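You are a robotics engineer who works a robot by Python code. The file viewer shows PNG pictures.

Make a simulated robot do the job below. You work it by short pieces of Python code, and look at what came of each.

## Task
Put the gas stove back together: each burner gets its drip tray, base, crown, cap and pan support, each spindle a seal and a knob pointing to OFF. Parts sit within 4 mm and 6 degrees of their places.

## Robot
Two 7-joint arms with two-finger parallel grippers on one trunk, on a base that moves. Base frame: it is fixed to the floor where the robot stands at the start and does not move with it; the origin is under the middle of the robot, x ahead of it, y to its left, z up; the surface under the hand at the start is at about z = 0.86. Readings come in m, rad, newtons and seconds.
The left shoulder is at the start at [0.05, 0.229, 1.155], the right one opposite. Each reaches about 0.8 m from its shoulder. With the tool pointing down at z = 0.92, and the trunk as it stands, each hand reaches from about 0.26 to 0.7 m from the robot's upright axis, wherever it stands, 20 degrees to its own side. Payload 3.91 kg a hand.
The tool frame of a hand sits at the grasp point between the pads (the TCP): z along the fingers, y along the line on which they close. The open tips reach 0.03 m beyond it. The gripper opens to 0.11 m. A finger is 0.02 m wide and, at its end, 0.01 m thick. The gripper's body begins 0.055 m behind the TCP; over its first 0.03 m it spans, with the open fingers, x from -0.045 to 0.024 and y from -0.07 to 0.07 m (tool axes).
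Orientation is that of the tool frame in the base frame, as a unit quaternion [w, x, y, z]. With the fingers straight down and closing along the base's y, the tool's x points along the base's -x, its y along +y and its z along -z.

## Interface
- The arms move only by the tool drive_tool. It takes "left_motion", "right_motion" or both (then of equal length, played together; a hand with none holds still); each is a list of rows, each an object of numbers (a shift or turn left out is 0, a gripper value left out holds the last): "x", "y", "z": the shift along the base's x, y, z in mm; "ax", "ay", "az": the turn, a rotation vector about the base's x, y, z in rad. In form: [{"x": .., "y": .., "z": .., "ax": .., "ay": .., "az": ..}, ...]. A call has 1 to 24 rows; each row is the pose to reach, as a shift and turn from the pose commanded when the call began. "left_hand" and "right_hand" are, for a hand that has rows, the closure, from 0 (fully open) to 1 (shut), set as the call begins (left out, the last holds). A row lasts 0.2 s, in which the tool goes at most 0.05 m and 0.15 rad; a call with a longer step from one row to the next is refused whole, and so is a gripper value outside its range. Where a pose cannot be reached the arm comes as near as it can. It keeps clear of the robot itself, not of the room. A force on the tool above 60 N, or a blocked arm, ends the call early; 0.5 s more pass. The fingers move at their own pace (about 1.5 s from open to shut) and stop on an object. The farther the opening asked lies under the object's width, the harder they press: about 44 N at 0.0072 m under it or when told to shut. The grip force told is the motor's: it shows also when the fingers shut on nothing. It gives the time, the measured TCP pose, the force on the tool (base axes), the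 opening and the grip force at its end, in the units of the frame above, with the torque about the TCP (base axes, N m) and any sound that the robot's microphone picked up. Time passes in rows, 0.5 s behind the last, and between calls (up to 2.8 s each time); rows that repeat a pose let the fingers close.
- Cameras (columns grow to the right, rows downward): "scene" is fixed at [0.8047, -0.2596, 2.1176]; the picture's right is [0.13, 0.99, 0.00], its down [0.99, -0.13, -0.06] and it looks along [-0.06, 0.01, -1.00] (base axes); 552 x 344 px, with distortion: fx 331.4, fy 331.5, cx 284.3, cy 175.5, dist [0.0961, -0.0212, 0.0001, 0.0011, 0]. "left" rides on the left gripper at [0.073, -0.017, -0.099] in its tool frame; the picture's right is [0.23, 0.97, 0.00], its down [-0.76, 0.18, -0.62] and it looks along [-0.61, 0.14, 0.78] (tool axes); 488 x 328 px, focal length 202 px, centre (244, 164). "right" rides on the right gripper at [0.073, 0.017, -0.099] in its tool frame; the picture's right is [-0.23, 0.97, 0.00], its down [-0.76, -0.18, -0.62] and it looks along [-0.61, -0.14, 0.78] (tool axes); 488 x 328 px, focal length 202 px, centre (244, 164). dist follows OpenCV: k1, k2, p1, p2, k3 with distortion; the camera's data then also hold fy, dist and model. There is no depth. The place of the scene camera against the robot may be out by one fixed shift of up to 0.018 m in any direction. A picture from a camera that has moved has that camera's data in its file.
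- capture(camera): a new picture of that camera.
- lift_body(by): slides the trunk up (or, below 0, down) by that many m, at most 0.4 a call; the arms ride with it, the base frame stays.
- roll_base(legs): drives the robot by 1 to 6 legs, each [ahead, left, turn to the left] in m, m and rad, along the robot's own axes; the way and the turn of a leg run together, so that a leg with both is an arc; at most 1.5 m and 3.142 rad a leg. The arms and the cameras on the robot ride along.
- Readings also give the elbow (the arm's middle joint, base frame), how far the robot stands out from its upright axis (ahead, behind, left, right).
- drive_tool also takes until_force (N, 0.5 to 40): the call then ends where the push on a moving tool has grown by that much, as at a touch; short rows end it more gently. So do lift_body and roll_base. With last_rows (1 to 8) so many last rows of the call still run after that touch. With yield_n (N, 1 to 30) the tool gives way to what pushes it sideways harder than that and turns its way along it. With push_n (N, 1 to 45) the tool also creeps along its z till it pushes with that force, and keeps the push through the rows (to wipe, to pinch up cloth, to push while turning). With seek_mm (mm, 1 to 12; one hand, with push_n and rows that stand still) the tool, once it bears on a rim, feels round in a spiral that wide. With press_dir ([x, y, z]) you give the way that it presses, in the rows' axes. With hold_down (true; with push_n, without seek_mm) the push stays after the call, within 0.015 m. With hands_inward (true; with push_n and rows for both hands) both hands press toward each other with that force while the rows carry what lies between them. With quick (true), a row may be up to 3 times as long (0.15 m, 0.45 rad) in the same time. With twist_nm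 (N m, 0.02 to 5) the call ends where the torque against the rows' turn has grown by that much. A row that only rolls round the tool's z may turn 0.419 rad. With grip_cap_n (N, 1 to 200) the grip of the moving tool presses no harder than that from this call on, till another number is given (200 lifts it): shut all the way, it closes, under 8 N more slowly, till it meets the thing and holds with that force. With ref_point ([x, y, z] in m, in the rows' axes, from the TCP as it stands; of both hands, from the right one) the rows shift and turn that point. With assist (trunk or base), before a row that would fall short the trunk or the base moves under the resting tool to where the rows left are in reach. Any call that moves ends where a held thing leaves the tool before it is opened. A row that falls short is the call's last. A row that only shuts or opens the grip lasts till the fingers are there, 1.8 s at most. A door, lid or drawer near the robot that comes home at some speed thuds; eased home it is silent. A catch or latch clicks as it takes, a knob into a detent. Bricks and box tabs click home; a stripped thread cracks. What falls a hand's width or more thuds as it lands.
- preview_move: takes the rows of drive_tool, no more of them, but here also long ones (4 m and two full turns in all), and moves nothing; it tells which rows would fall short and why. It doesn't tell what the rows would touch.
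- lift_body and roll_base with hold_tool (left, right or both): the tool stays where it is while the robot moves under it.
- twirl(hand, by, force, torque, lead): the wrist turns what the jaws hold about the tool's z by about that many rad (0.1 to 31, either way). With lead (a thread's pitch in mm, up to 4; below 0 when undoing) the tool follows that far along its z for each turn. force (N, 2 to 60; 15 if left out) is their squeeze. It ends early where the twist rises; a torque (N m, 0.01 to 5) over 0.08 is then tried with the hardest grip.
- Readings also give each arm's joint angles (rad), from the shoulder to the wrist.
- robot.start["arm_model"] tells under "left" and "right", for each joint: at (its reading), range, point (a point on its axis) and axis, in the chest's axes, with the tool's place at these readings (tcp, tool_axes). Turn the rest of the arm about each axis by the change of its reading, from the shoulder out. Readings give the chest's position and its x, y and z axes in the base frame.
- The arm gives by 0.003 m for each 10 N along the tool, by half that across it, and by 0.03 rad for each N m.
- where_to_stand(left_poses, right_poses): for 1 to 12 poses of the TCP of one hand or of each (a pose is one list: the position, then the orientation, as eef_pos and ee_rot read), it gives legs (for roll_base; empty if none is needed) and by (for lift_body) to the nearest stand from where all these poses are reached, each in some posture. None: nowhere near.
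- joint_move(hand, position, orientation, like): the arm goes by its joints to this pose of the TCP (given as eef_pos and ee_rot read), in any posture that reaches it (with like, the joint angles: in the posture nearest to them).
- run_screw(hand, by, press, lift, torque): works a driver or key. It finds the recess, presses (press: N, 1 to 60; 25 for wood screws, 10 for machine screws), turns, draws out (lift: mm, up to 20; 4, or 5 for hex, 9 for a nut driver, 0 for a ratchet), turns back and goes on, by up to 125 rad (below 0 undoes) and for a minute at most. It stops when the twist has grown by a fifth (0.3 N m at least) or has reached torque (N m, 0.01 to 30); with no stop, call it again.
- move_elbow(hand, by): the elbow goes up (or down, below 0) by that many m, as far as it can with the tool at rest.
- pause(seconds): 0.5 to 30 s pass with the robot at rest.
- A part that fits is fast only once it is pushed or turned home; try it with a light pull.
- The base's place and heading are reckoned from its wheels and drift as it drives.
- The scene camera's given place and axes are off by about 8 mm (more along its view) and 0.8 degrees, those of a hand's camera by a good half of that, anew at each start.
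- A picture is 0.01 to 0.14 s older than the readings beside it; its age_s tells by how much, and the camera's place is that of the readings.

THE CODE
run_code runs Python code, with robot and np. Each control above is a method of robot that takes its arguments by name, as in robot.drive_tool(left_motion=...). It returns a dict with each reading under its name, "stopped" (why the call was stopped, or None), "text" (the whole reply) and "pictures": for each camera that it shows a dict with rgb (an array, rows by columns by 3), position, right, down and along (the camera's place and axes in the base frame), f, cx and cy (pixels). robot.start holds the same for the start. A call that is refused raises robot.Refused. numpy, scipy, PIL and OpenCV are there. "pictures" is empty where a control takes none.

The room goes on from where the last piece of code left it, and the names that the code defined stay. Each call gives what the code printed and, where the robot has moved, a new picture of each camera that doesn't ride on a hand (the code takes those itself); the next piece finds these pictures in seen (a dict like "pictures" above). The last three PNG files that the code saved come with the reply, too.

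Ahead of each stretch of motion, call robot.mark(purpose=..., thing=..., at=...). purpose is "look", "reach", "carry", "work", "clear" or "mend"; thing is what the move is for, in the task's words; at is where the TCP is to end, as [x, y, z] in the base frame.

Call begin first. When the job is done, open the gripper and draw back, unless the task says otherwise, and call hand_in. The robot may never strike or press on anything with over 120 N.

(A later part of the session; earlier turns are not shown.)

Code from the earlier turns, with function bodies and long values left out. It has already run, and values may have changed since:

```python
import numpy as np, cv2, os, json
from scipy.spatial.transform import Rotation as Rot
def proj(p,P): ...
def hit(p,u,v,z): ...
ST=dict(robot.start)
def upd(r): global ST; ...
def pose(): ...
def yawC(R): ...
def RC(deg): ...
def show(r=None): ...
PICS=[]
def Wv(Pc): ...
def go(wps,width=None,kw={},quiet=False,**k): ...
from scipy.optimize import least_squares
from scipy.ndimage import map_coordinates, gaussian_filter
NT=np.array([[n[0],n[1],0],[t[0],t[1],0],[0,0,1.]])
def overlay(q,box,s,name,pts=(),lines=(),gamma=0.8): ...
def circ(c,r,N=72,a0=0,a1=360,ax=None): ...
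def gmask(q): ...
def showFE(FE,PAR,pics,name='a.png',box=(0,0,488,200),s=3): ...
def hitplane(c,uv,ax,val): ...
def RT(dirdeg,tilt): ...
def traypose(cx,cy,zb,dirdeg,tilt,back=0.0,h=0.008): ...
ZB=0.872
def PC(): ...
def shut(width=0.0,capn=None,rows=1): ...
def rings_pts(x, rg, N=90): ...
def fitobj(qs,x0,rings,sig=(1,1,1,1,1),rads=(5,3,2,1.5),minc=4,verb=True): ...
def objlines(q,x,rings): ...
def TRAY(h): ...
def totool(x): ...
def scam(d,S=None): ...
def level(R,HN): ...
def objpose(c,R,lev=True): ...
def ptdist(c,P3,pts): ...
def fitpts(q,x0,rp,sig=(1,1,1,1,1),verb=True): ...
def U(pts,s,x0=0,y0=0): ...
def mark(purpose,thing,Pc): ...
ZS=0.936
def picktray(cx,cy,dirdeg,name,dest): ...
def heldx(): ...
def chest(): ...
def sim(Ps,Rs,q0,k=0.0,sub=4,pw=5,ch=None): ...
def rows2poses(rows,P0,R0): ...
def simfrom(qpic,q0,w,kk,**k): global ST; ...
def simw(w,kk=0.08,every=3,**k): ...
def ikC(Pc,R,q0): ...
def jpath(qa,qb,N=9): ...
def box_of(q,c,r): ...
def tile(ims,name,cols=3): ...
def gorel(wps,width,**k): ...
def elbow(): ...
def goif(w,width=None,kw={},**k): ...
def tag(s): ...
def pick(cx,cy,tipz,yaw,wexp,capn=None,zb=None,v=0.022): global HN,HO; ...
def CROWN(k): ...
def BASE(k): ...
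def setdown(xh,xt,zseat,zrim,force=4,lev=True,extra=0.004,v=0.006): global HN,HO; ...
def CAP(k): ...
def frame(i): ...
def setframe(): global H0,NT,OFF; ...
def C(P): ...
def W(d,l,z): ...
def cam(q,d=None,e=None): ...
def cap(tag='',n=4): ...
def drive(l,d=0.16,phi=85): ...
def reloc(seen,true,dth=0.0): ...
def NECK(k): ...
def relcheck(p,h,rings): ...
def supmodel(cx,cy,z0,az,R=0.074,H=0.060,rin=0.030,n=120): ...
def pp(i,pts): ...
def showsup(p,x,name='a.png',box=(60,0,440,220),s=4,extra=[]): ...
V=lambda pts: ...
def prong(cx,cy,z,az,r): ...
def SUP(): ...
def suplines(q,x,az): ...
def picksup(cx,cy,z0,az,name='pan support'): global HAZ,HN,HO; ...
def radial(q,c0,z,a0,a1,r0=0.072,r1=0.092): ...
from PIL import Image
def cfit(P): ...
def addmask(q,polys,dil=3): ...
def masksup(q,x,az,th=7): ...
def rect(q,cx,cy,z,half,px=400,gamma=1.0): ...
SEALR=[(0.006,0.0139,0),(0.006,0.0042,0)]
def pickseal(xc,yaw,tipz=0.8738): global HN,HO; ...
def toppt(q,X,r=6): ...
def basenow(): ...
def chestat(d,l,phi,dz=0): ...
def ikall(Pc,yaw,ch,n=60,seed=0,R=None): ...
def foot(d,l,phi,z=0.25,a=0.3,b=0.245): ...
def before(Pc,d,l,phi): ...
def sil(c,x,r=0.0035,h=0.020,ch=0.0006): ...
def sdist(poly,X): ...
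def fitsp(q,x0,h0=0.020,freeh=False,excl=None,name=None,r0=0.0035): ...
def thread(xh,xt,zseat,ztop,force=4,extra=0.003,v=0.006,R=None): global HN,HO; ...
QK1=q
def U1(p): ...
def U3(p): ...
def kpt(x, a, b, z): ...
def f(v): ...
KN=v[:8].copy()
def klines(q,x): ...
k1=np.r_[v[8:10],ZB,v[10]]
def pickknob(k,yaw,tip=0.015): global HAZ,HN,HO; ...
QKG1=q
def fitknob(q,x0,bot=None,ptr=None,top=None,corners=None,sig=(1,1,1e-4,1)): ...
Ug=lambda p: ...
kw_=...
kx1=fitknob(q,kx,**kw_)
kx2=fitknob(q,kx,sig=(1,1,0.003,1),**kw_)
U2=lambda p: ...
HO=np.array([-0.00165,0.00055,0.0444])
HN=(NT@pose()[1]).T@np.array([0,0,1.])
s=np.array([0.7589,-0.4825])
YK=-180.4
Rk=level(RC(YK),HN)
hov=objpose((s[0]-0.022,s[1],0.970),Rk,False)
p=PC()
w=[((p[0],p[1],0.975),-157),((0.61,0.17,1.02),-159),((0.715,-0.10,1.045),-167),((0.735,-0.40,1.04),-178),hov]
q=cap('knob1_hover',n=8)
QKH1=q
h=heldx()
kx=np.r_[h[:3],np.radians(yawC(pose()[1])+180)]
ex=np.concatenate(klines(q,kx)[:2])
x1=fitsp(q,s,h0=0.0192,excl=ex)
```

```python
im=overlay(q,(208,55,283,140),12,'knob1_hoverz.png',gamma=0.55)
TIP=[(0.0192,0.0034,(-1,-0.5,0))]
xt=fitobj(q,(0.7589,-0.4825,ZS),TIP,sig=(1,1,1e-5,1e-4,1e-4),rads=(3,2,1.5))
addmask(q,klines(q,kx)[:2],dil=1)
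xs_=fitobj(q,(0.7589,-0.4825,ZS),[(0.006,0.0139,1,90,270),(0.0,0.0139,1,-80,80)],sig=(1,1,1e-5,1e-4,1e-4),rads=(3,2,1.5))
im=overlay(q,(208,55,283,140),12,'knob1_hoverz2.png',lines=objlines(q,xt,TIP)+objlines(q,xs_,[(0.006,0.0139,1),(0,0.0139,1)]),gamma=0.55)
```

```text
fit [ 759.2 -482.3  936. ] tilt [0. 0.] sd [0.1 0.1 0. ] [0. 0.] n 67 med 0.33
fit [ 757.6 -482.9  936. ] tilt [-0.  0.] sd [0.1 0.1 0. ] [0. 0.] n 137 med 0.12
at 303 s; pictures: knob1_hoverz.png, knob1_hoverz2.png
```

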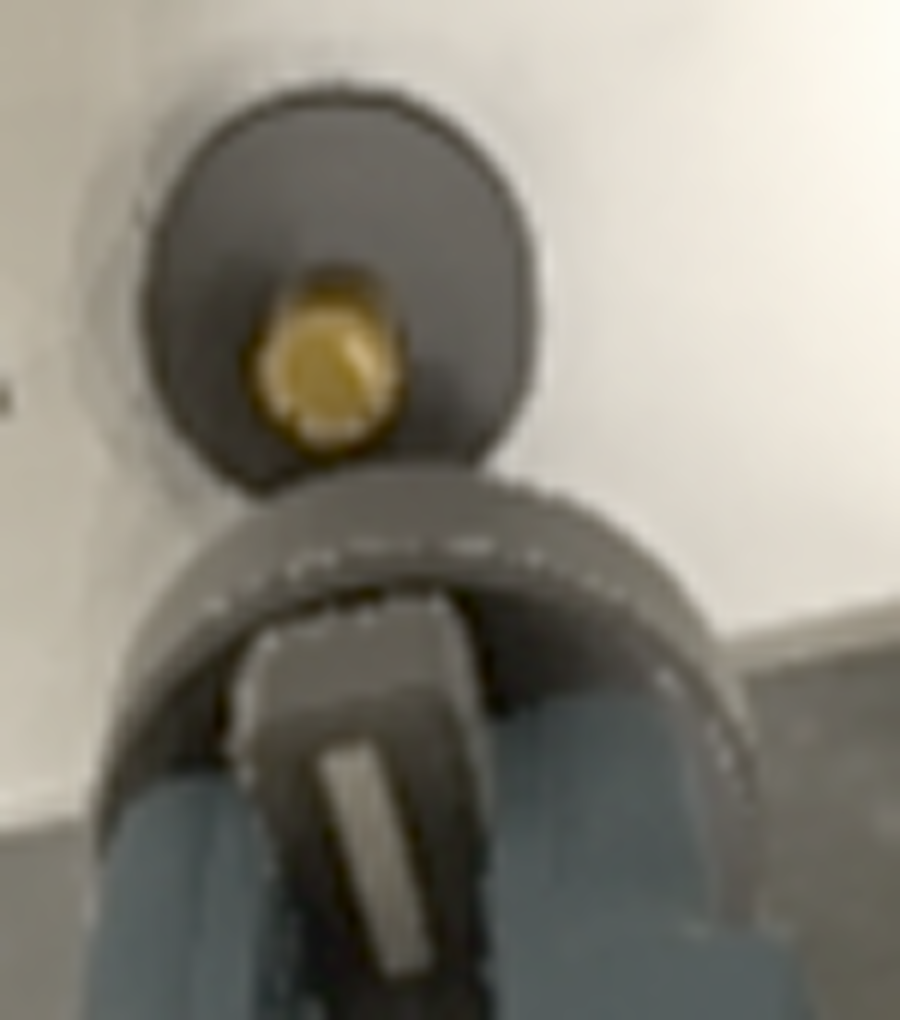

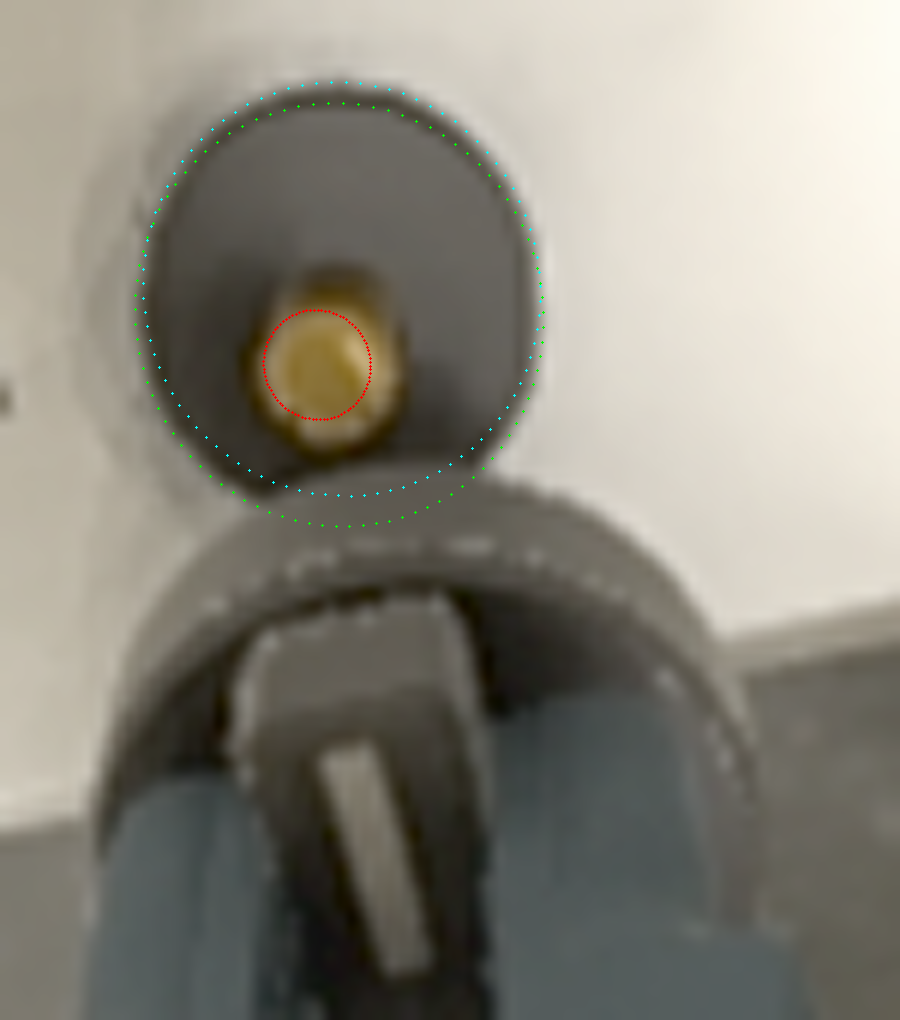

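```python
Uh=lambda p:U(p,12,208,55)
u=Uh([(329,373)])[0]; sp=hit(cam(q),u[0],u[1],0.9552); print((sp*1e3).round(1))
kw_=dict(bot=Uh([(170,590),(235,518),(350,468),(420,465),(520,487),(620,540),(700,625),(748,720)]),ptr=Uh([(345,745),(410,975)]))
kx1=fitknob(q,kx,sig=(1,1,0.0003,0.02),**kw_); kx2=fitknob(q,kx,sig=(1,1,0.003,1),**kw_)
print((totool(np.r_[kx1[:3],0,0])[0]*1e3).round(1),(totool(np.r_[kx2[:3],0,0])[0]*1e3).round(1))
# seal held earlier, for the bias of the camera
print((np.array([-0.0,0,0])))
```

```text
[ 758.6 -482.9  955.2]
knob [ 735.8 -483.3  970.8] az 359.2 res [ 1.  -0.2 -0.7 -0.4  0.2  0.6  0.7 -0.1 -0.   0.2 -0.4  0. ]
knob [ 735.4 -483.2  969.8] az 359.1 res [ 0.9 -0.3 -0.8 -0.5  0.1  0.5  0.6 -0.2  0.1  0.1 -0.3 -0.3]
[-1.6 -0.7 44.5] [-2.  -0.8 45.5]
[-0.  0.  0.]
at 303 s; pictures: none, as the robot has not moved
```

```python
for qq in (QKG1,QKH1):
    print(qq['P'], (qq['R'].T@(qq['nom'][0]-qq['P'])*1e3).round(2), (qq['nom'][1]@qq['R']).round(4))
print(pose()[0])
kg=np.array([0.5693,0.2498,0.872]); 
for qq,k in ((QKG1,kg),(QKH1,kx1[:3])):
    c=cam(qq); d=k-c['position']; print((np.array([d@c['right'],d@c['down'],d@c['along']])*1e3).round(1))
```

```text
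[0.6217 0.0103 0.9161] [ 73.88  18.69 -98.95] [[-0.2256  0.9743  0.0008]
 [-0.7628 -0.1762 -0.6222]
 [-0.606  -0.1409  0.7828]]
[ 0.493  -0.7322  1.0153] [ 74.21  16.6  -98.9 ] [[-0.2274  0.9738 -0.0022]
 [-0.7607 -0.179  -0.624 ]
 [-0.6079 -0.1401  0.7815]]
[ 0.493  -0.7322  1.0153]
[ -0.5 -32.4 155.2]
[ -0.7 -32.6 155.7]
at 303 s; pictures: none, as the robot has not moved
```

```python
h=thread(np.r_[kx1[:3],heldx()[3:]],(sp[0],sp[1]),0.942,0.955,force=5)
q=cap('knob1_down',n=8)
im=overlay(q,(180,55,310,175),7,'knob1_down.png',gamma=0.6)
print(ST['text'][-300:])
```

```text
t 305.9 stop stopped in row 10 (right hand): the force on the tool changed by as much as was asked; the commanded pose now lies on the row's line, as far along as the tool got C [ 0.7606 -0.482   0.9876] yaw 179.6 tilt [0.23 0.28] F [0.5, 1.9, -0.8] T [-0.01, 0.01, -0.04] w 0.0109 44.2 q [1.389, 2.393, -1.59, 1.079, -1.384, 1.504, -0.005]
part at [ 759.1 -481.2  943.1] seat 942.0 tilt [ 0.2 -0.1]
st position: [-0.016, -0.1998, 1.1556]
chest axes: [[0.6097, 0.7926, -0.0002], [-0.7926, 0.6097, 0.0], [0.0002, 0.0001, 1.0]]
heard: snap
stopped in row 10 (right hand): the force on the tool changed by as much as was asked; the commanded pose now lies on the row's line, as far along as the tool got
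at 306 s; pictures: scene, knob1_down.png
```

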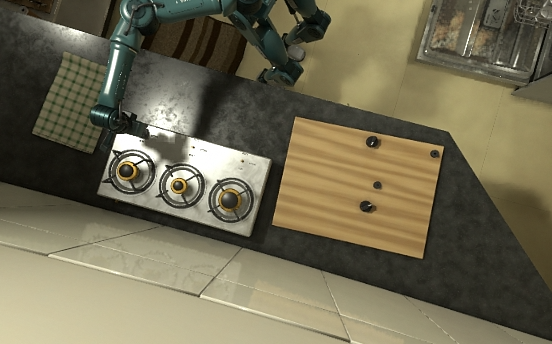

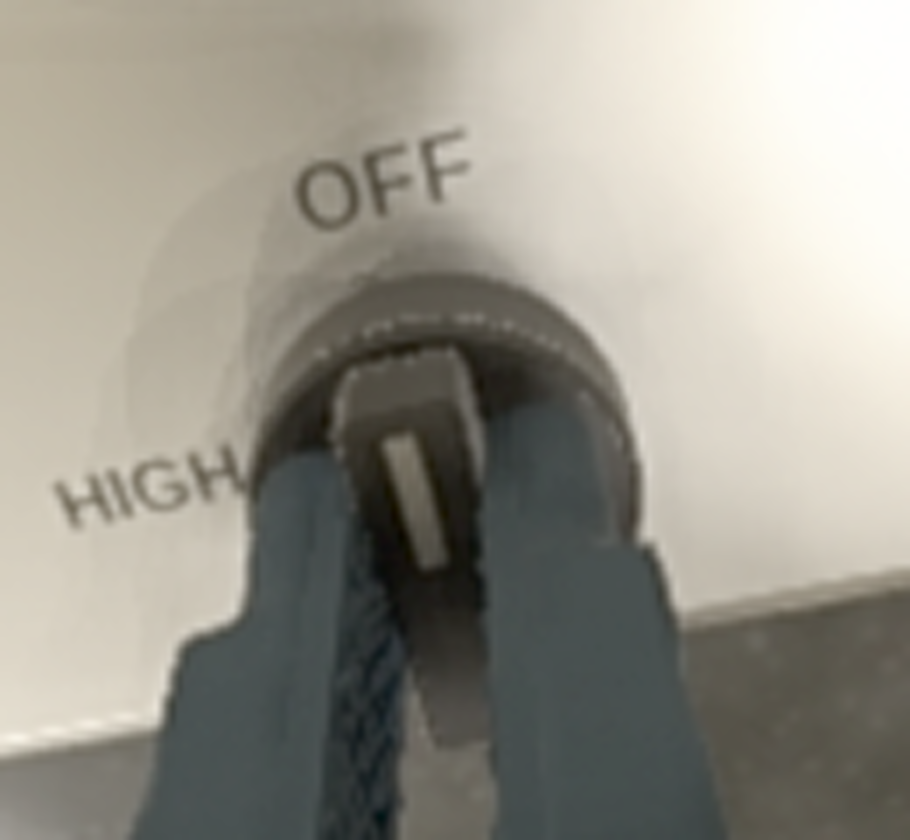

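```python
print([k for k in ST.keys()]); print(ST.get('heard'))
_show0=show
def heard(r): 
    h=[l for l in r['text'].split('\n') if l.startswith('heard')]
    if h: print(h)
def pulltest(dz=2.4,n=6,force=3):
    p=PC(); r=upd(robot.drive_tool(right_motion=[dict(z=dz*(i+1)/n) for i in range(n)],until_force=force)); show(); heard(r); print('rose',((PC()-p)*1e3).round(1)); return r
mark('work','knob',PC()+[0,0,0.001])
r=pulltest()
```

```text
['stopped', 'text', 't', 'left_eef_pos', 'left_ee_rot', 'left_force', 'left_torque', 'left_gripper_width', 'left_gripper_force', 'left_joint angles', 'left_elbow', 'right_eef_pos', 'right_ee_rot', 'right_force', 'right_torque', 'right_gripper_width', 'right_gripper_force', 'right_joint angles', 'right_elbow', 'trunk travel left (down, up)', 'robot x, y, heading', 'stands out', 'chest position', 'chest axes', 'pictures', 'arm_model', "right joints allow a turn about the tool's z of", 'stopped in row 6 (right hand)', 'left_mean force', 'right_mean force', 'stopped in row 8 (right hand)', 'stopped in row 11 (right hand)', 'stopped in row 9 (right hand)', 'stopped in row 4 (right hand)', 'stopped in row 10 (right hand)', 'stopped in row 7 (right hand)', 'heard']
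snap
t 307.0 stop stopped in row 3 (right hand): the force on the tool changed by as much as was asked; the commanded pose now lies on the row's line, as far along as the tool got C [ 0.7606 -0.482   0.9876] yaw 179.6 tilt [0.25 0.16] F [0.7, 1.5, -0.1] T [0.04, 0.01, 0.01] w 0.0109 44.0 q [1.388, 2.393, -1.59, 1.08, -1.384, 1.504, -0.005]
rose [0. 0. 0.]
at 307 s; pictures: scene
```

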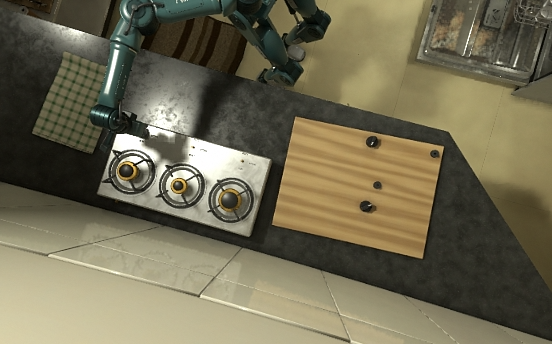

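```python
ST.pop('heard',None)
p=PC(); tgt=np.array([p[0]-0.003,p[1],1.035])
mark('clear','knob',tgt)
r=gorel([((p[0],p[1],1.01),-180.4),(tgt,-180.4)],0.028,v=0.03); heard(r)
q=cap('knob1_rel',n=8); QKR1=q
kx=np.r_[0.7588,-0.482,0.9425,0]
im=overlay(q,(195,45,295,145),9,'knob1_rel.png',gamma=0.6)
im=rect(q,0.7588,-0.482,0.9425+0.027,0.04,px=600,gamma=0.7).copy(); cv2.drawMarker(im,(300,300),(255,0,0),cv2.MARKER_CROSS,600,1); Image.fromarray(im).save('knob1_rect.png')
```

```text
t 308.6 stop None C [ 0.7575 -0.4824  1.0369] yaw 179.6 tilt [0.23 0.28] F [-0.3, -0.2, -0.7] T [-0.01, 0.01, -0.01] w 0.0277 0.1 q [1.288, 2.403, -1.478, 1.058, -1.34, 1.583, -0.019]
at 309 s; pictures: scene, knob1_rel.png, knob1_rect.png
```

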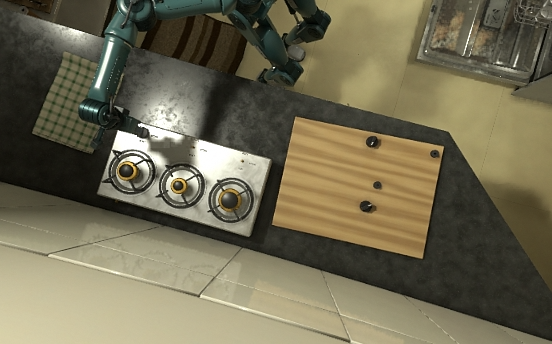

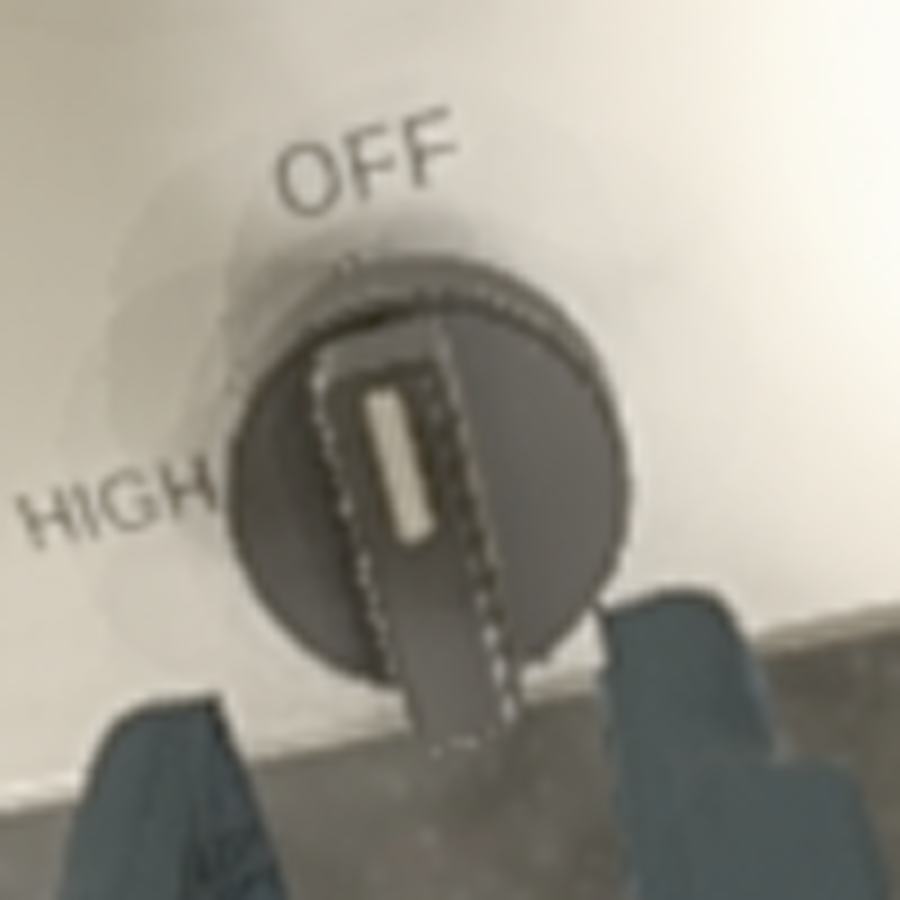

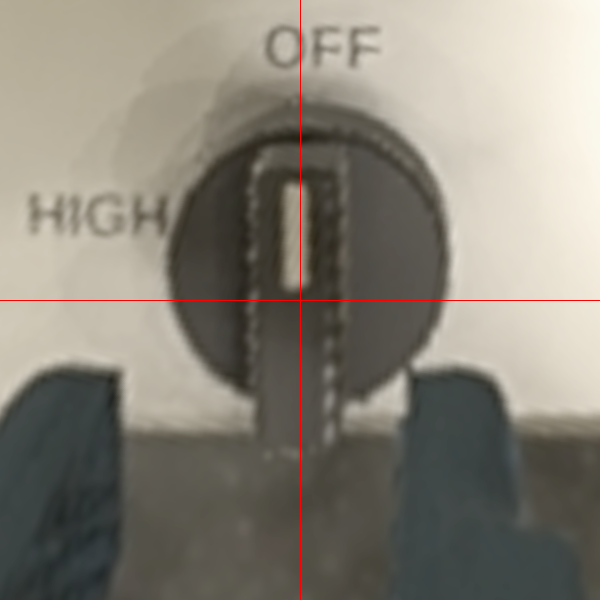

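```python
c=(0.714,0.377)
mark('reach','seal',(c[0],c[1],0.9038))
r=drive(0.02,0.06,75)
q=cap('s2_pass'); QP2=q
x2=fitsp(q,(0.7607,-0.302),h0=0.0192)
im=overlay(q,(0,0,488,328),2,'s2_pass.png',lines=[sil(cam(q),x2,x2[2],x2[3])])
w=[((0.755,0.0,1.035),-180),((c[0]+0.005,c[1]-0.04,0.985),-180),((c[0],c[1],0.94),-180)]
o=simw(w,every=3,v=0.044)
r=goif(w,width=0.044,v=0.044)
q=cap('seal2_pre')
xc=fitobj(q,(c[0],c[1],ZB),SEALR,sig=(1,1,1e-4,1e-3,1e-3),rads=(8,5,3,2,1.5))
im=overlay(q,(0,0,488,328),2,'seal2_pre.png',lines=objlines(q,xc,SEALR))
QSE2=q
```

```text
base [0.0575 0.0158] 75.18 None
t 310.5 stop None C [ 0.7573 -0.2765  1.0367] yaw 179.8 tilt [0.25 0.16] F [0.7, -0.5, 0.5] T [0.02, -0.04, 0.06] w 0.0277 0.0 q [1.29, 2.403, -1.478, 1.056, -1.34, 1.583, -0.019]
spindle [ 762.44 -301.75    3.     19.2 ]
[[ 1.28  2.41 -1.48  1.1  -1.33  1.57  0.02  0.46 -0.25  1.22  0.  ]
 [ 1.21  2.37 -1.4   1.4  -1.31  1.53  0.37  0.47 -0.24  1.23  0.  ]
 [ 1.1   2.19 -1.25  1.54 -1.3   1.51  0.7   0.51 -0.2   1.24  0.  ]
 [ 0.99  1.92 -1.05  1.55 -1.38  1.54  0.99  0.56 -0.14  1.21  0.  ]
 [ 0.99  1.52 -0.85  1.41 -1.62  1.71  1.19  0.6  -0.04  1.15  0.  ]
 [ 1.17  1.1  -0.89  1.08 -1.88  1.76  1.2   0.59  0.08  1.11  0.  ]
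 [ 1.19  1.   -0.94  0.95 -1.92  1.7   1.18  0.58  0.11  1.1   0.  ]]
rows 18 min elbow z 1.1 max err 0.0003 max dq 0.15
rows 18 min elbow z 1.1 max err 0.0003 max dq 0.15
18 rows: every row is in reach
t 314.6 stop None C [0.7132 0.3767 0.941 ] yaw 179.8 tilt [0.25 0.16] F [0.3, -0.2, 0.0] T [0.03, 0.03, -0.03] w 0.0436 0.1 q [1.21, 1.011, -0.976, 0.955, -1.894, 1.688, 1.185]
fit [714.8 377.5 872. ] tilt [0. 0.] sd [0.1 0.1 0.1] [0.1 0.1] n 153 med 0.13
at 315 s; pictures: scene, s2_pass.png, seal2_pre.png
```

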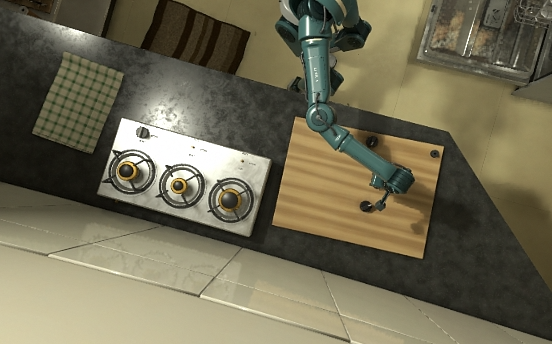

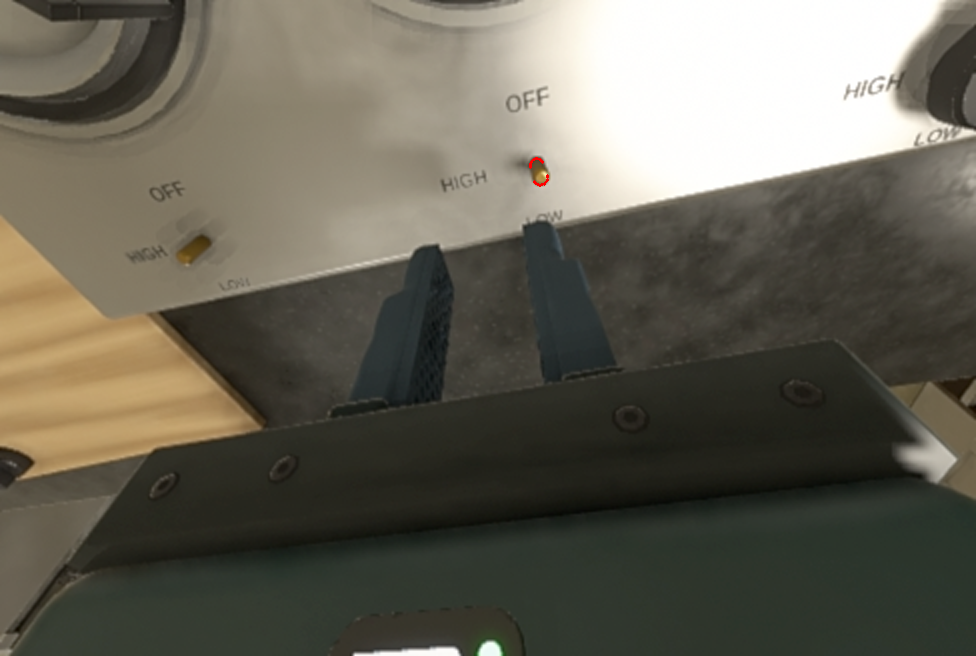

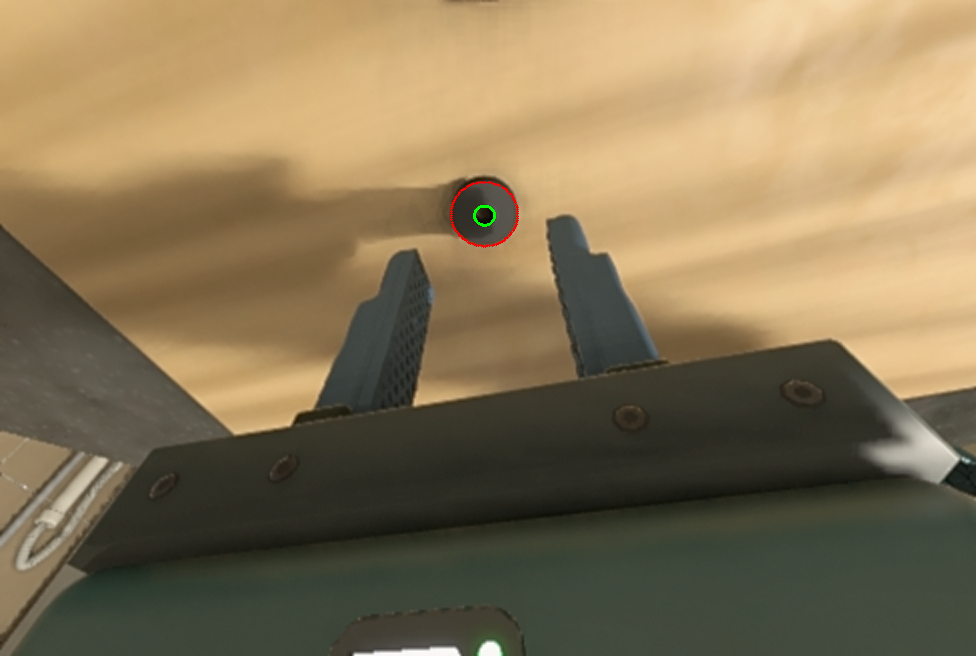

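```python
pickseal(xc,-180,tipz=0.874)
q=cap('seal2_grip')
xh=fitobj(q,heldx(),SEALR,sig=(0.003,0.003,0.0007,0.02,0.02),rads=(4,3,2,1.5))
u=proj(cam(q),xh[:3]); im=overlay(q,(u[0]-45,u[1]-35,u[0]+45,u[1]+40),10,'seal2_grip.png',lines=objlines(q,xh,SEALR),gamma=0.5)
print((totool(xh)[0]*1e3).round(1))
```

```text
t 316.7 stop None C [0.7155 0.3784 0.9034] yaw -179.8 tilt [-0.06 -0.01] F [-0.5, 0.5, 0.8] T [0.01, 0.03, 0.02] w 0.0436 0.0 q [1.147, 0.986, -0.984, 0.911, -1.888, 1.607, 1.162]
t 318.0 stop None C [0.7155 0.3784 0.9032] yaw -179.8 tilt [-0.17 -0.04] F [0.4, 0.2, 0.4] T [0.01, 0.01, 0.0] w 0.0263 16.7 q [1.147, 0.986, -0.984, 0.911, -1.888, 1.607, 1.162]
object in tool frame [-0.6  0.8 31.2]
fit [715.8 378.7 872.7] tilt [0.2 1. ] sd [0.4 0.2 0.6] [1.  0.8] n 132 med 0.22
[ 0.5 -0.4 30.5]
at 318 s; pictures: scene, seal2_grip.png
```

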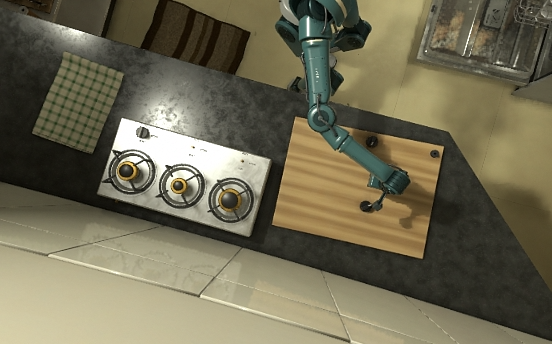

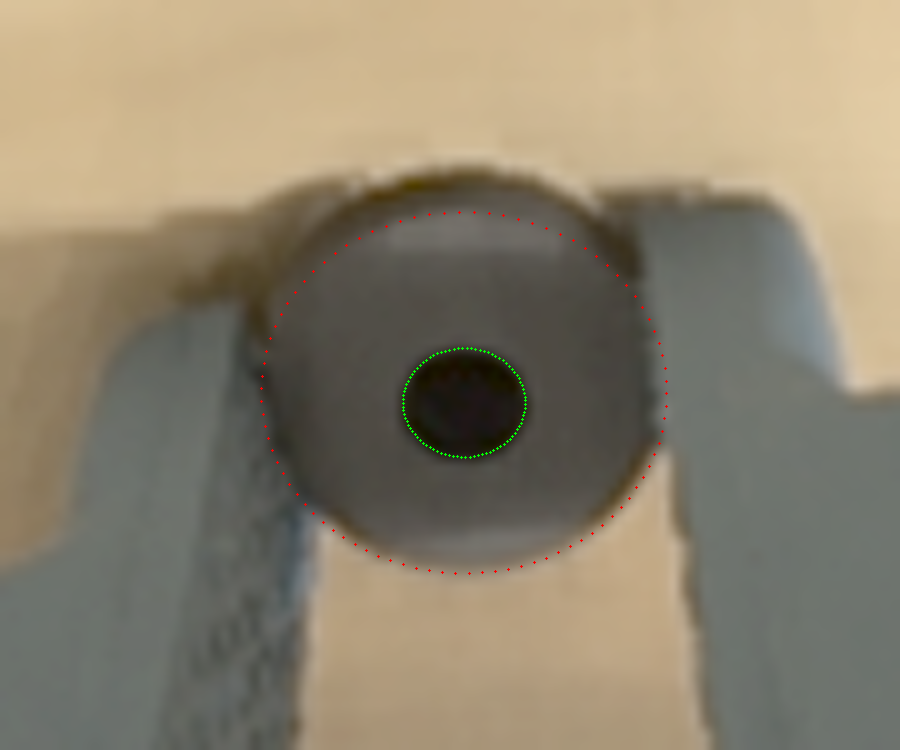

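```python
HO=np.array([0.0003,-0.0002,0.0308])
s=np.array([0.7624,-0.3018])
Rs=level(RC(-180),HN)
hov=objpose((s[0]-0.0145,s[1],0.967),Rs,False)
mark('carry','seal',(s[0],s[1],0.967))
p=PC()
w=[((p[0],p[1],0.95),-180),((0.725,0.29,1.0),-180),((0.748,0.0,1.025),-180),((0.748,-0.25,1.02),-180),hov]
o=simw(w,every=3,v=0.042)
r=goif(w,v=0.042)
q=cap('seal2_hover',n=8)
def sealrings():
    y=yawC(pose()[1]); return [(0.006,0.0044,0),(0.0,0.0139,0,y+180-75,y+180+75),(0.0,0.0044,0,y-70,y+70)]
xh=fitobj(q,heldx(),sealrings(),sig=(0.003,0.003,0.0002,0.005,0.005),rads=(3,2,1.5,1))
ex=np.concatenate(objlines(q,xh,[(0,0.0145,0),(0.006,0.0145,0)]))
x2=fitsp(q,s,h0=0.0192,excl=ex)
print((totool(xh)[0]*1e3).round(1))
im=overlay(q,(210,75,280,155),12,'seal2_hover.png',lines=objlines(q,xh,sealrings())+[sil(cam(q),x2,x2[2],x2[3])],gamma=0.6)
```

```text
[[ 1.17  1.   -0.99  0.92 -1.88  1.63  1.16  0.58  0.11  1.09  0.  ]
 [ 1.19  1.26 -0.96  1.22 -1.77  1.77  1.21  0.6   0.04  1.12  0.  ]
 [ 1.09  1.67 -1.    1.49 -1.53  1.66  1.15  0.59 -0.08  1.17  0.  ]
 [ 1.09  2.02 -1.17  1.59 -1.37  1.54  0.92  0.55 -0.16  1.22  0.  ]
 [ 1.16  2.27 -1.33  1.56 -1.31  1.49  0.62  0.49 -0.22  1.23  0.  ]
 [ 1.23  2.42 -1.47  1.38 -1.3   1.5   0.28  0.45 -0.25  1.23  0.  ]
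 [ 1.32  2.43 -1.6   1.07 -1.31  1.5  -0.06  0.45 -0.26  1.21  0.  ]
 [ 1.33  2.42 -1.61  1.03 -1.31  1.49 -0.09  0.45 -0.25  1.21  0.  ]]
rows 20 min elbow z 1.093 max err 0.0002 max dq 0.14
rows 20 min elbow z 1.093 max err 0.0002 max dq 0.14
20 rows: every row is in reach
t 322.4 stop None C [ 0.748  -0.3014  0.9961] yaw -179.8 tilt [-0.08  0.1 ] F [0.5, 0.3, 0.1] T [0.0, -0.04, 0.03] w 0.0262 21.3 q [1.332, 2.426, -1.616, 1.04, -1.312, 1.491, -0.089]
fit [ 748.8 -301.5  965.3] tilt [ 0.1 -0. ] sd [0.1 0.1 0.2] [0.3 0.3] n 205 med 0.13
spindle [ 762.18 -302.1     3.37   19.2 ]
[ 0.9  0.1 30.7]
at 322 s; pictures: scene, seal2_hover.png
```

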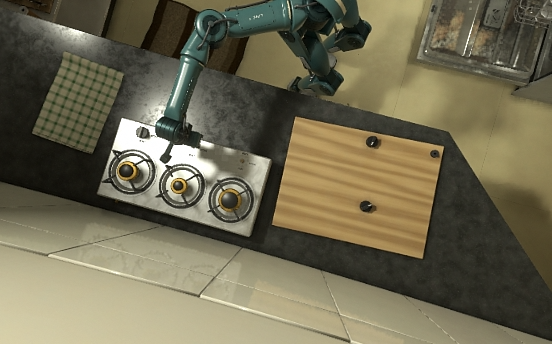

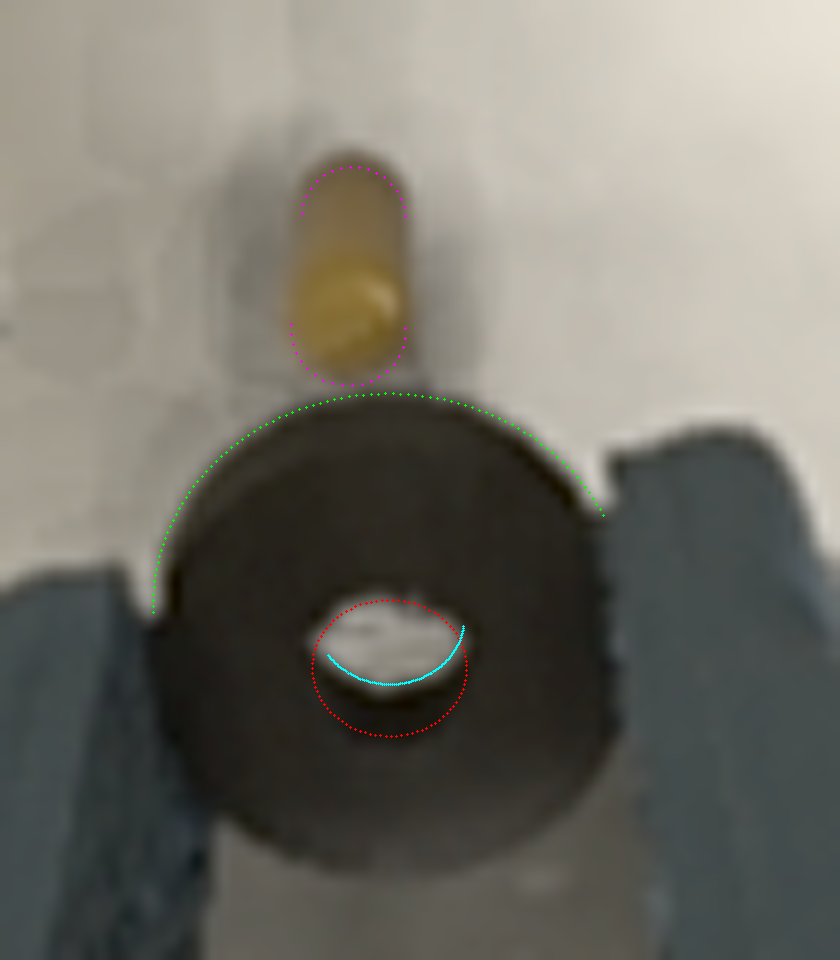

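```python
h=thread(np.r_[xh[:3],heldx()[3:]],(0.7630,-0.3022),ZS,0.955); print(ST.pop('heard',None))
q=cap('seal2_down')
im=overlay(q,(195,80,295,165),10,'seal2_down.png',gamma=0.6)
```

```text
t 324.4 stop stopped in row 7 (right hand): the force on the tool changed by as much as was asked; the commanded pose now lies on the row's line, as far along as the tool got C [ 0.7625 -0.3018  0.9854] yaw -179.8 tilt [0.03 0.12] F [-0.8, 0.2, 0.4] T [0.01, -0.02, -0.03] w 0.0262 20.9 q [1.353, 2.361, -1.644, 0.946, -1.311, 1.48, -0.122]
part at [ 763.4 -301.9  954.7] seat 936.0 tilt [ 0.2 -0.2]
None
at 324 s; pictures: scene, seal2_down.png
```

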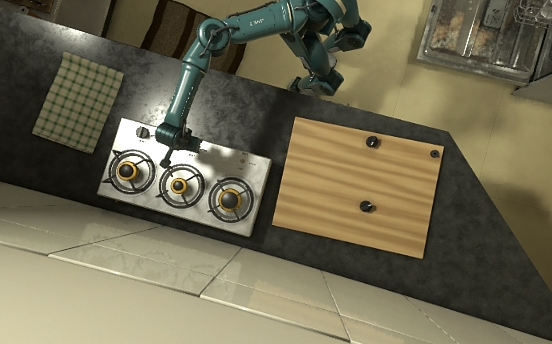

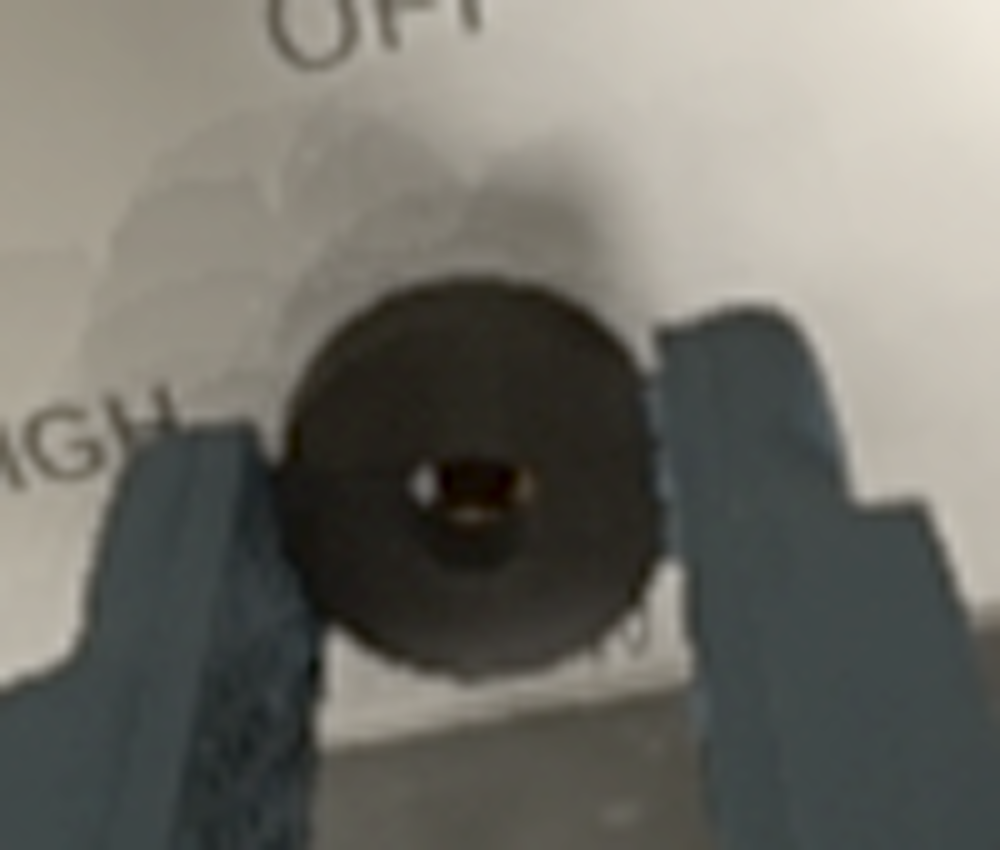

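```python
mark('mend','seal',(0.7623,-0.3029,0.967))
p=PC(); R=pose()[1]; d=np.array([-0.0002,-0.0011,0])
w=[(p+d+[0,0,0.0008],R),(p+d+[0,0,-0.003],R),(p+d+[0,0,-0.0217],R)]
rows=[dict(zip('xyz',(Wv(x)-Wv(p))*1e3)) for x in [p+d*0.7+[0,0,0.0008],p+d+[0,0,0.0005],p+d+[0,0,-0.0015],p+d+[0,0,-0.005],p+d+[0,0,-0.010],p+d+[0,0,-0.015],p+d+[0,0,-0.019],p+d+[0,0,-0.0217]]]
r=upd(robot.drive_tool(right_motion=rows,until_force=4)); show(); heard(r); print(heldx())
q=cap('seal2_down2')
im=overlay(q,(195,80,295,165),10,'seal2_down2.png',gamma=0.6)
```

```text
t 325.8 stop stopped in row 5 (right hand): the force on the tool changed by as much as was asked; the commanded pose now lies on the row's line, as far along as the tool got C [ 0.7614 -0.3033  0.9844] yaw -179.8 tilt [-0.42  0.03] F [-0.9, 0.5, 1.3] T [-0.02, 0.01, 0.03] w 0.0262 21.5 q [1.349, 2.356, -1.649, 0.935, -1.307, 1.485, -0.129]
[ 0.76200951 -0.30344025  0.95364561  0.00117008  0.0043154 ]
at 326 s; pictures: scene, seal2_down2.png
```

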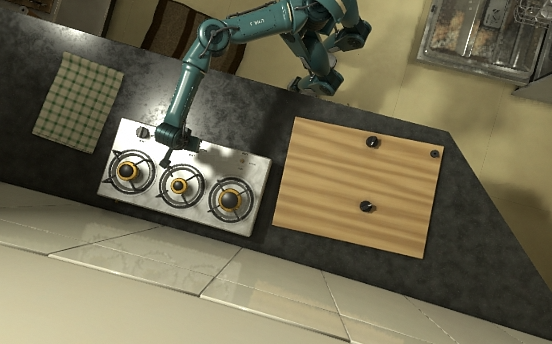

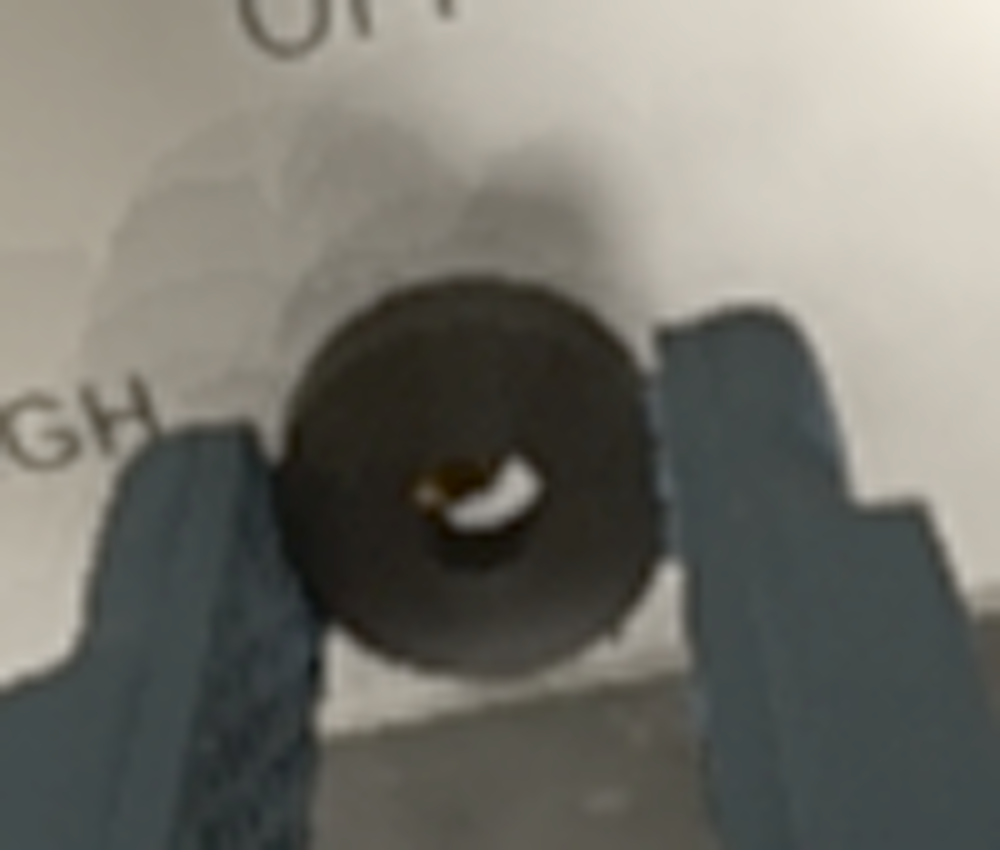

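```python
p=PC(); d=np.array([0.0014,0.0009,0])
rows=[dict(zip('xyz',(Wv(p+d*f)-Wv(p))*1e3)) for f in [0.25,0.5,0.75,1]+[1]*8]
r=upd(robot.drive_tool(right_motion=rows,push_n=3)); show(); heard(r); print(heldx()); print(r['text'][-200:])
q=cap('seal2_down3')
im=overlay(q,(195,80,295,165),10,'seal2_down3.png',gamma=0.6)
```

```text
t 328.4 stop None C [ 0.7618 -0.302   0.9851] yaw -179.8 tilt [-0.56  0.12] F [-1.7, 2.6, 2.2] T [0.07, 0.05, 0.03] w 0.0262 21.1 q [1.349, 2.347, -1.651, 0.922, -1.304, 1.491, -0.134]
[ 0.76238284 -0.30212275  0.95434394  0.00273521  0.00667055]
 [0.0581, -0.0088, 0.917]
stands out: [0.453, 0.295, 0.419, 0.863]
chest position: [0.0602, -0.0083, 1.1539]
chest axes: [[0.6075, 0.7943, -0.0001], [-0.7943, 0.6075, -0.0006], [-0.0004, 0.0005, 1.0]]
at 328 s; pictures: scene, seal2_down3.png
```

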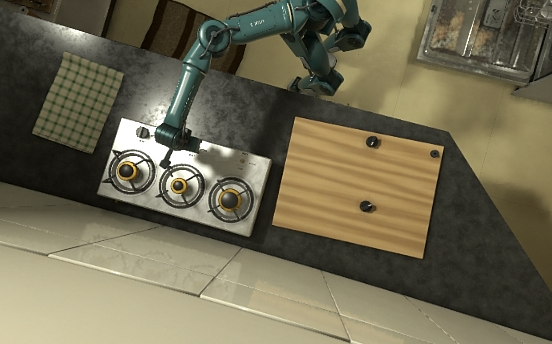

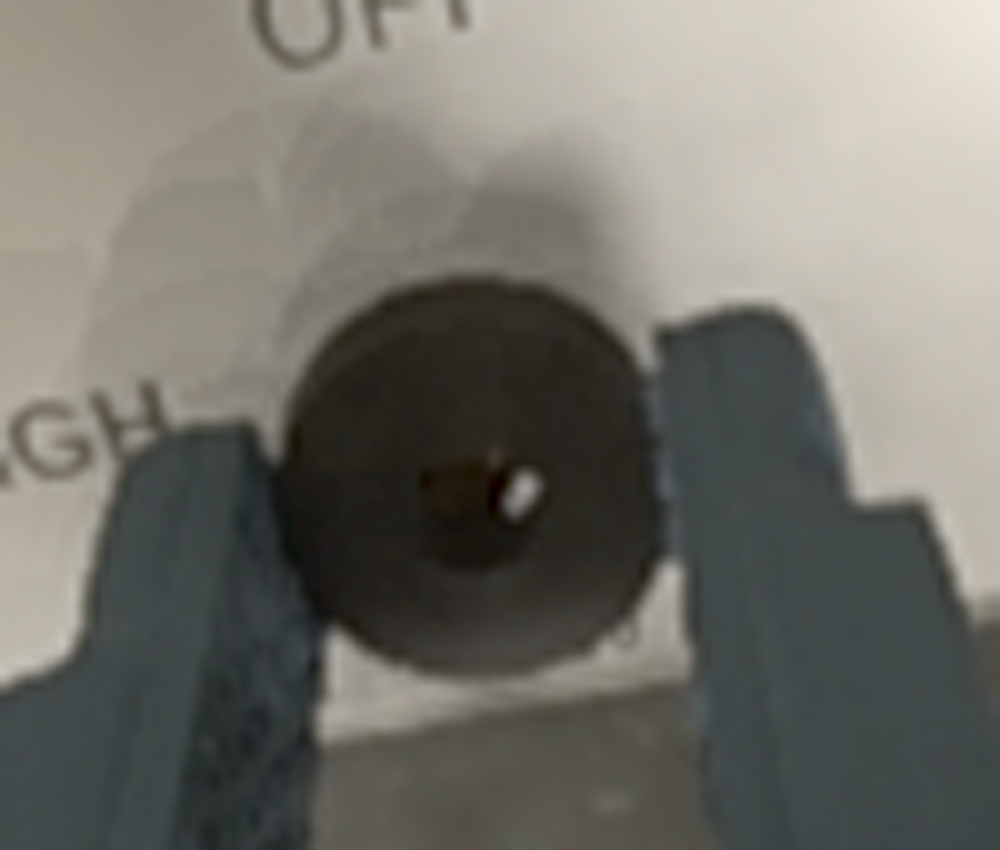

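```python
def hp(q):
    g=np.log(q['rgb'].astype(float).mean(2)+5); return gaussian_filter(g,0.7)-gaussian_filter(g,3)
def register(qa,qb,boxes,z=ZS,rot=0.003):
    """error of qb's camera (shift, small turn) such that the labels agree with qa"""
    ca,cb=cam(qa),cam(qb); Ha,Hb=hp(qa),hp(qb)
    P=np.concatenate([np.array([[n,t,z] for n in np.arange(b[0],b[1],0.0004) for t in np.arange(b[2],b[3],0.0004)]) for b in boxes])
    ua=proj(ca,P); ub=proj(cb,P)
    for q_,u_ in ((qa,ua),(qb,ub)):
        if 'mask' not in q_: q_['mask']=gmask(q_)
    ok=np.ones(len(P),bool)
    for q_,u_ in ((qa,ua),(qb,ub)):
        ins=(u_[:,0]>4)&(u_[:,0]<483)&(u_[:,1]>4)&(u_[:,1]<323); ok&=ins
        M=cv2.dilate(q_['mask'].astype(np.uint8),np.ones((7,7),np.uint8))>0
        ok[ins]&=~M[u_[ins,1].round().astype(int),u_[ins,0].round().astype(int)]
    P=P[ok]; va=map_coordinates(Ha,ua[ok].T[::-1],order=3); va/=va.std()
    def cm(x):
        c=dict(cb); Rr=Rot.from_rotvec(x[3:]).as_matrix(); c['position']=cb['position']+x[:3]
        for k in ('right','down','along'): c[k]=Rr@cb[k]
        return c
    def f(x):
        vb=map_coordinates(Hb,proj(cm(x),P).T[::-1],order=1); return np.r_[(vb/vb.std()-va)*0.3,x[3:]/rot,x[2]/0.002]
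    best=min(((np.sum(f(np.r_[a,b,0,0,0,0])**2),a,b) for a in np.arange(-.004,.0041,.0008) for b in np.arange(-.004,.0041,.0008)))
    s=least_squares(f,np.r_[best[1],best[2],0,0,0,0],x_scale=0.001,diff_step=None)
    print('reg',(s.x[:3]*1e3).round(2),np.degrees(s.x[3:]).round(2),'rms',round(np.std(s.fun[:-4])/0.3,2),len(P)); return cm(s.x)
byt=lambda t:[p_ for p_ in PICS if p_['tag']==t][-1]
qa=byt('seal2_hover'); s=np.array([0.7630,-0.3022])
boxes=[(s[0]+0.022,s[0]+0.033,s[1]-0.011,s[1]+0.011),(s[0]-0.005,s[0]+0.005,s[1]+0.026,s[1]+0.05),(s[0]+0.022,s[0]+0.033,s[1]+0.17,s[1]+0.192),(s[0]-0.005,s[0]+0.005,s[1]-0.157,s[1]-0.131)]
ca=cam(qa); xa=np.array([0.7488,-0.3015,0.9653]); dc=np.array([(xa-ca['position'])@ca[k] for k in ('right','down','along')]); print(dc)
for t in ('seal2_down','seal2_down2','seal2_down3'):
    cb=register(qa,byt(t),boxes); X=cb['position']+dc[0]*cb['right']+dc[1]*cb['down']+dc[2]*cb['along']; print(t,(X*1e3).round(2))
ims=[overlay(byt(t),(232,118,254,142),14,None,gamma=0.4) for t in ('seal2_down','seal2_down2','seal2_down3')]
Image.fromarray(np.hstack(ims)).save('holes.png')
print(NT@np.array(ST['right_force']),NT@np.array(ST['right_torque']), ST.get('right_mean force'))
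```

```text
[-0.00106064 -0.02647632  0.14267822]
reg [-0.13 -0.19  0.07] [-0.03  0.    0.04] rms 0.22 5521
seal2_down [ 763.4  -301.94  954.34]
reg [-0.11 -0.2   0.26] [-0.02 -0.    0.03] rms 0.21 5776
seal2_down2 [ 762.1  -303.46  954.2 ]
reg [ 0.04 -0.14 -1.06] [-0.03 -0.01  0.04] rms 0.22 5697
seal2_down3 [ 762.98 -302.72  953.94]
[-2.56976119  1.74537315  2.2       ] [0.04536241 0.07309071 0.03      ] [-2.27, 1.78, 2.69]
at 328 s; pictures: holes.png
```

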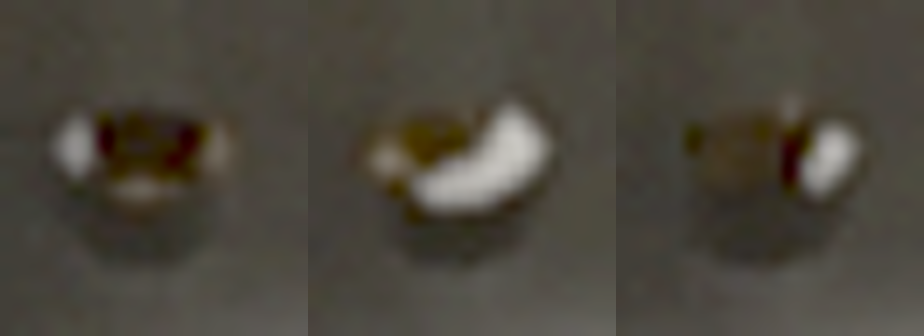

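```python
def rel(ds,**kw):
    p=PC(); rows=[dict(zip('xyz',map(float,(Wv(p+np.array(x)/1e3)-Wv(p))*1e3))) for x in ds]
    r=upd(robot.drive_tool(right_motion=rows,**kw)); show(); heard(r); ST.pop('heard',None); return r
r=rel([(-0.1,0.2,1.2),(-0.2,0.5,1.6)])
q=cap('seal2_up')
cb=register(qa,q,boxes); X=cb['position']+dc[0]*cb['right']+dc[1]*cb['down']+dc[2]*cb['along']; print((X*1e3).round(2))
im=overlay(q,(222,108,264,150),18,'hole4.png',gamma=0.4)
```

```text
t 328.9 stop None C [ 0.7618 -0.3018  0.9852] yaw -179.8 tilt [-0.65 -0.02] F [-2.0, 0.9, 0.5] T [0.02, 0.08, -0.05] w 0.0262 21.6 q [1.347, 2.349, -1.651, 0.929, -1.306, 1.489, -0.129]
reg [-0.16 -0.47 -0.56] [-0.08 -0.01  0.04] rms 0.22 5618
[ 763.02 -302.67  954.  ]
at 329 s; pictures: scene, hole4.png
```

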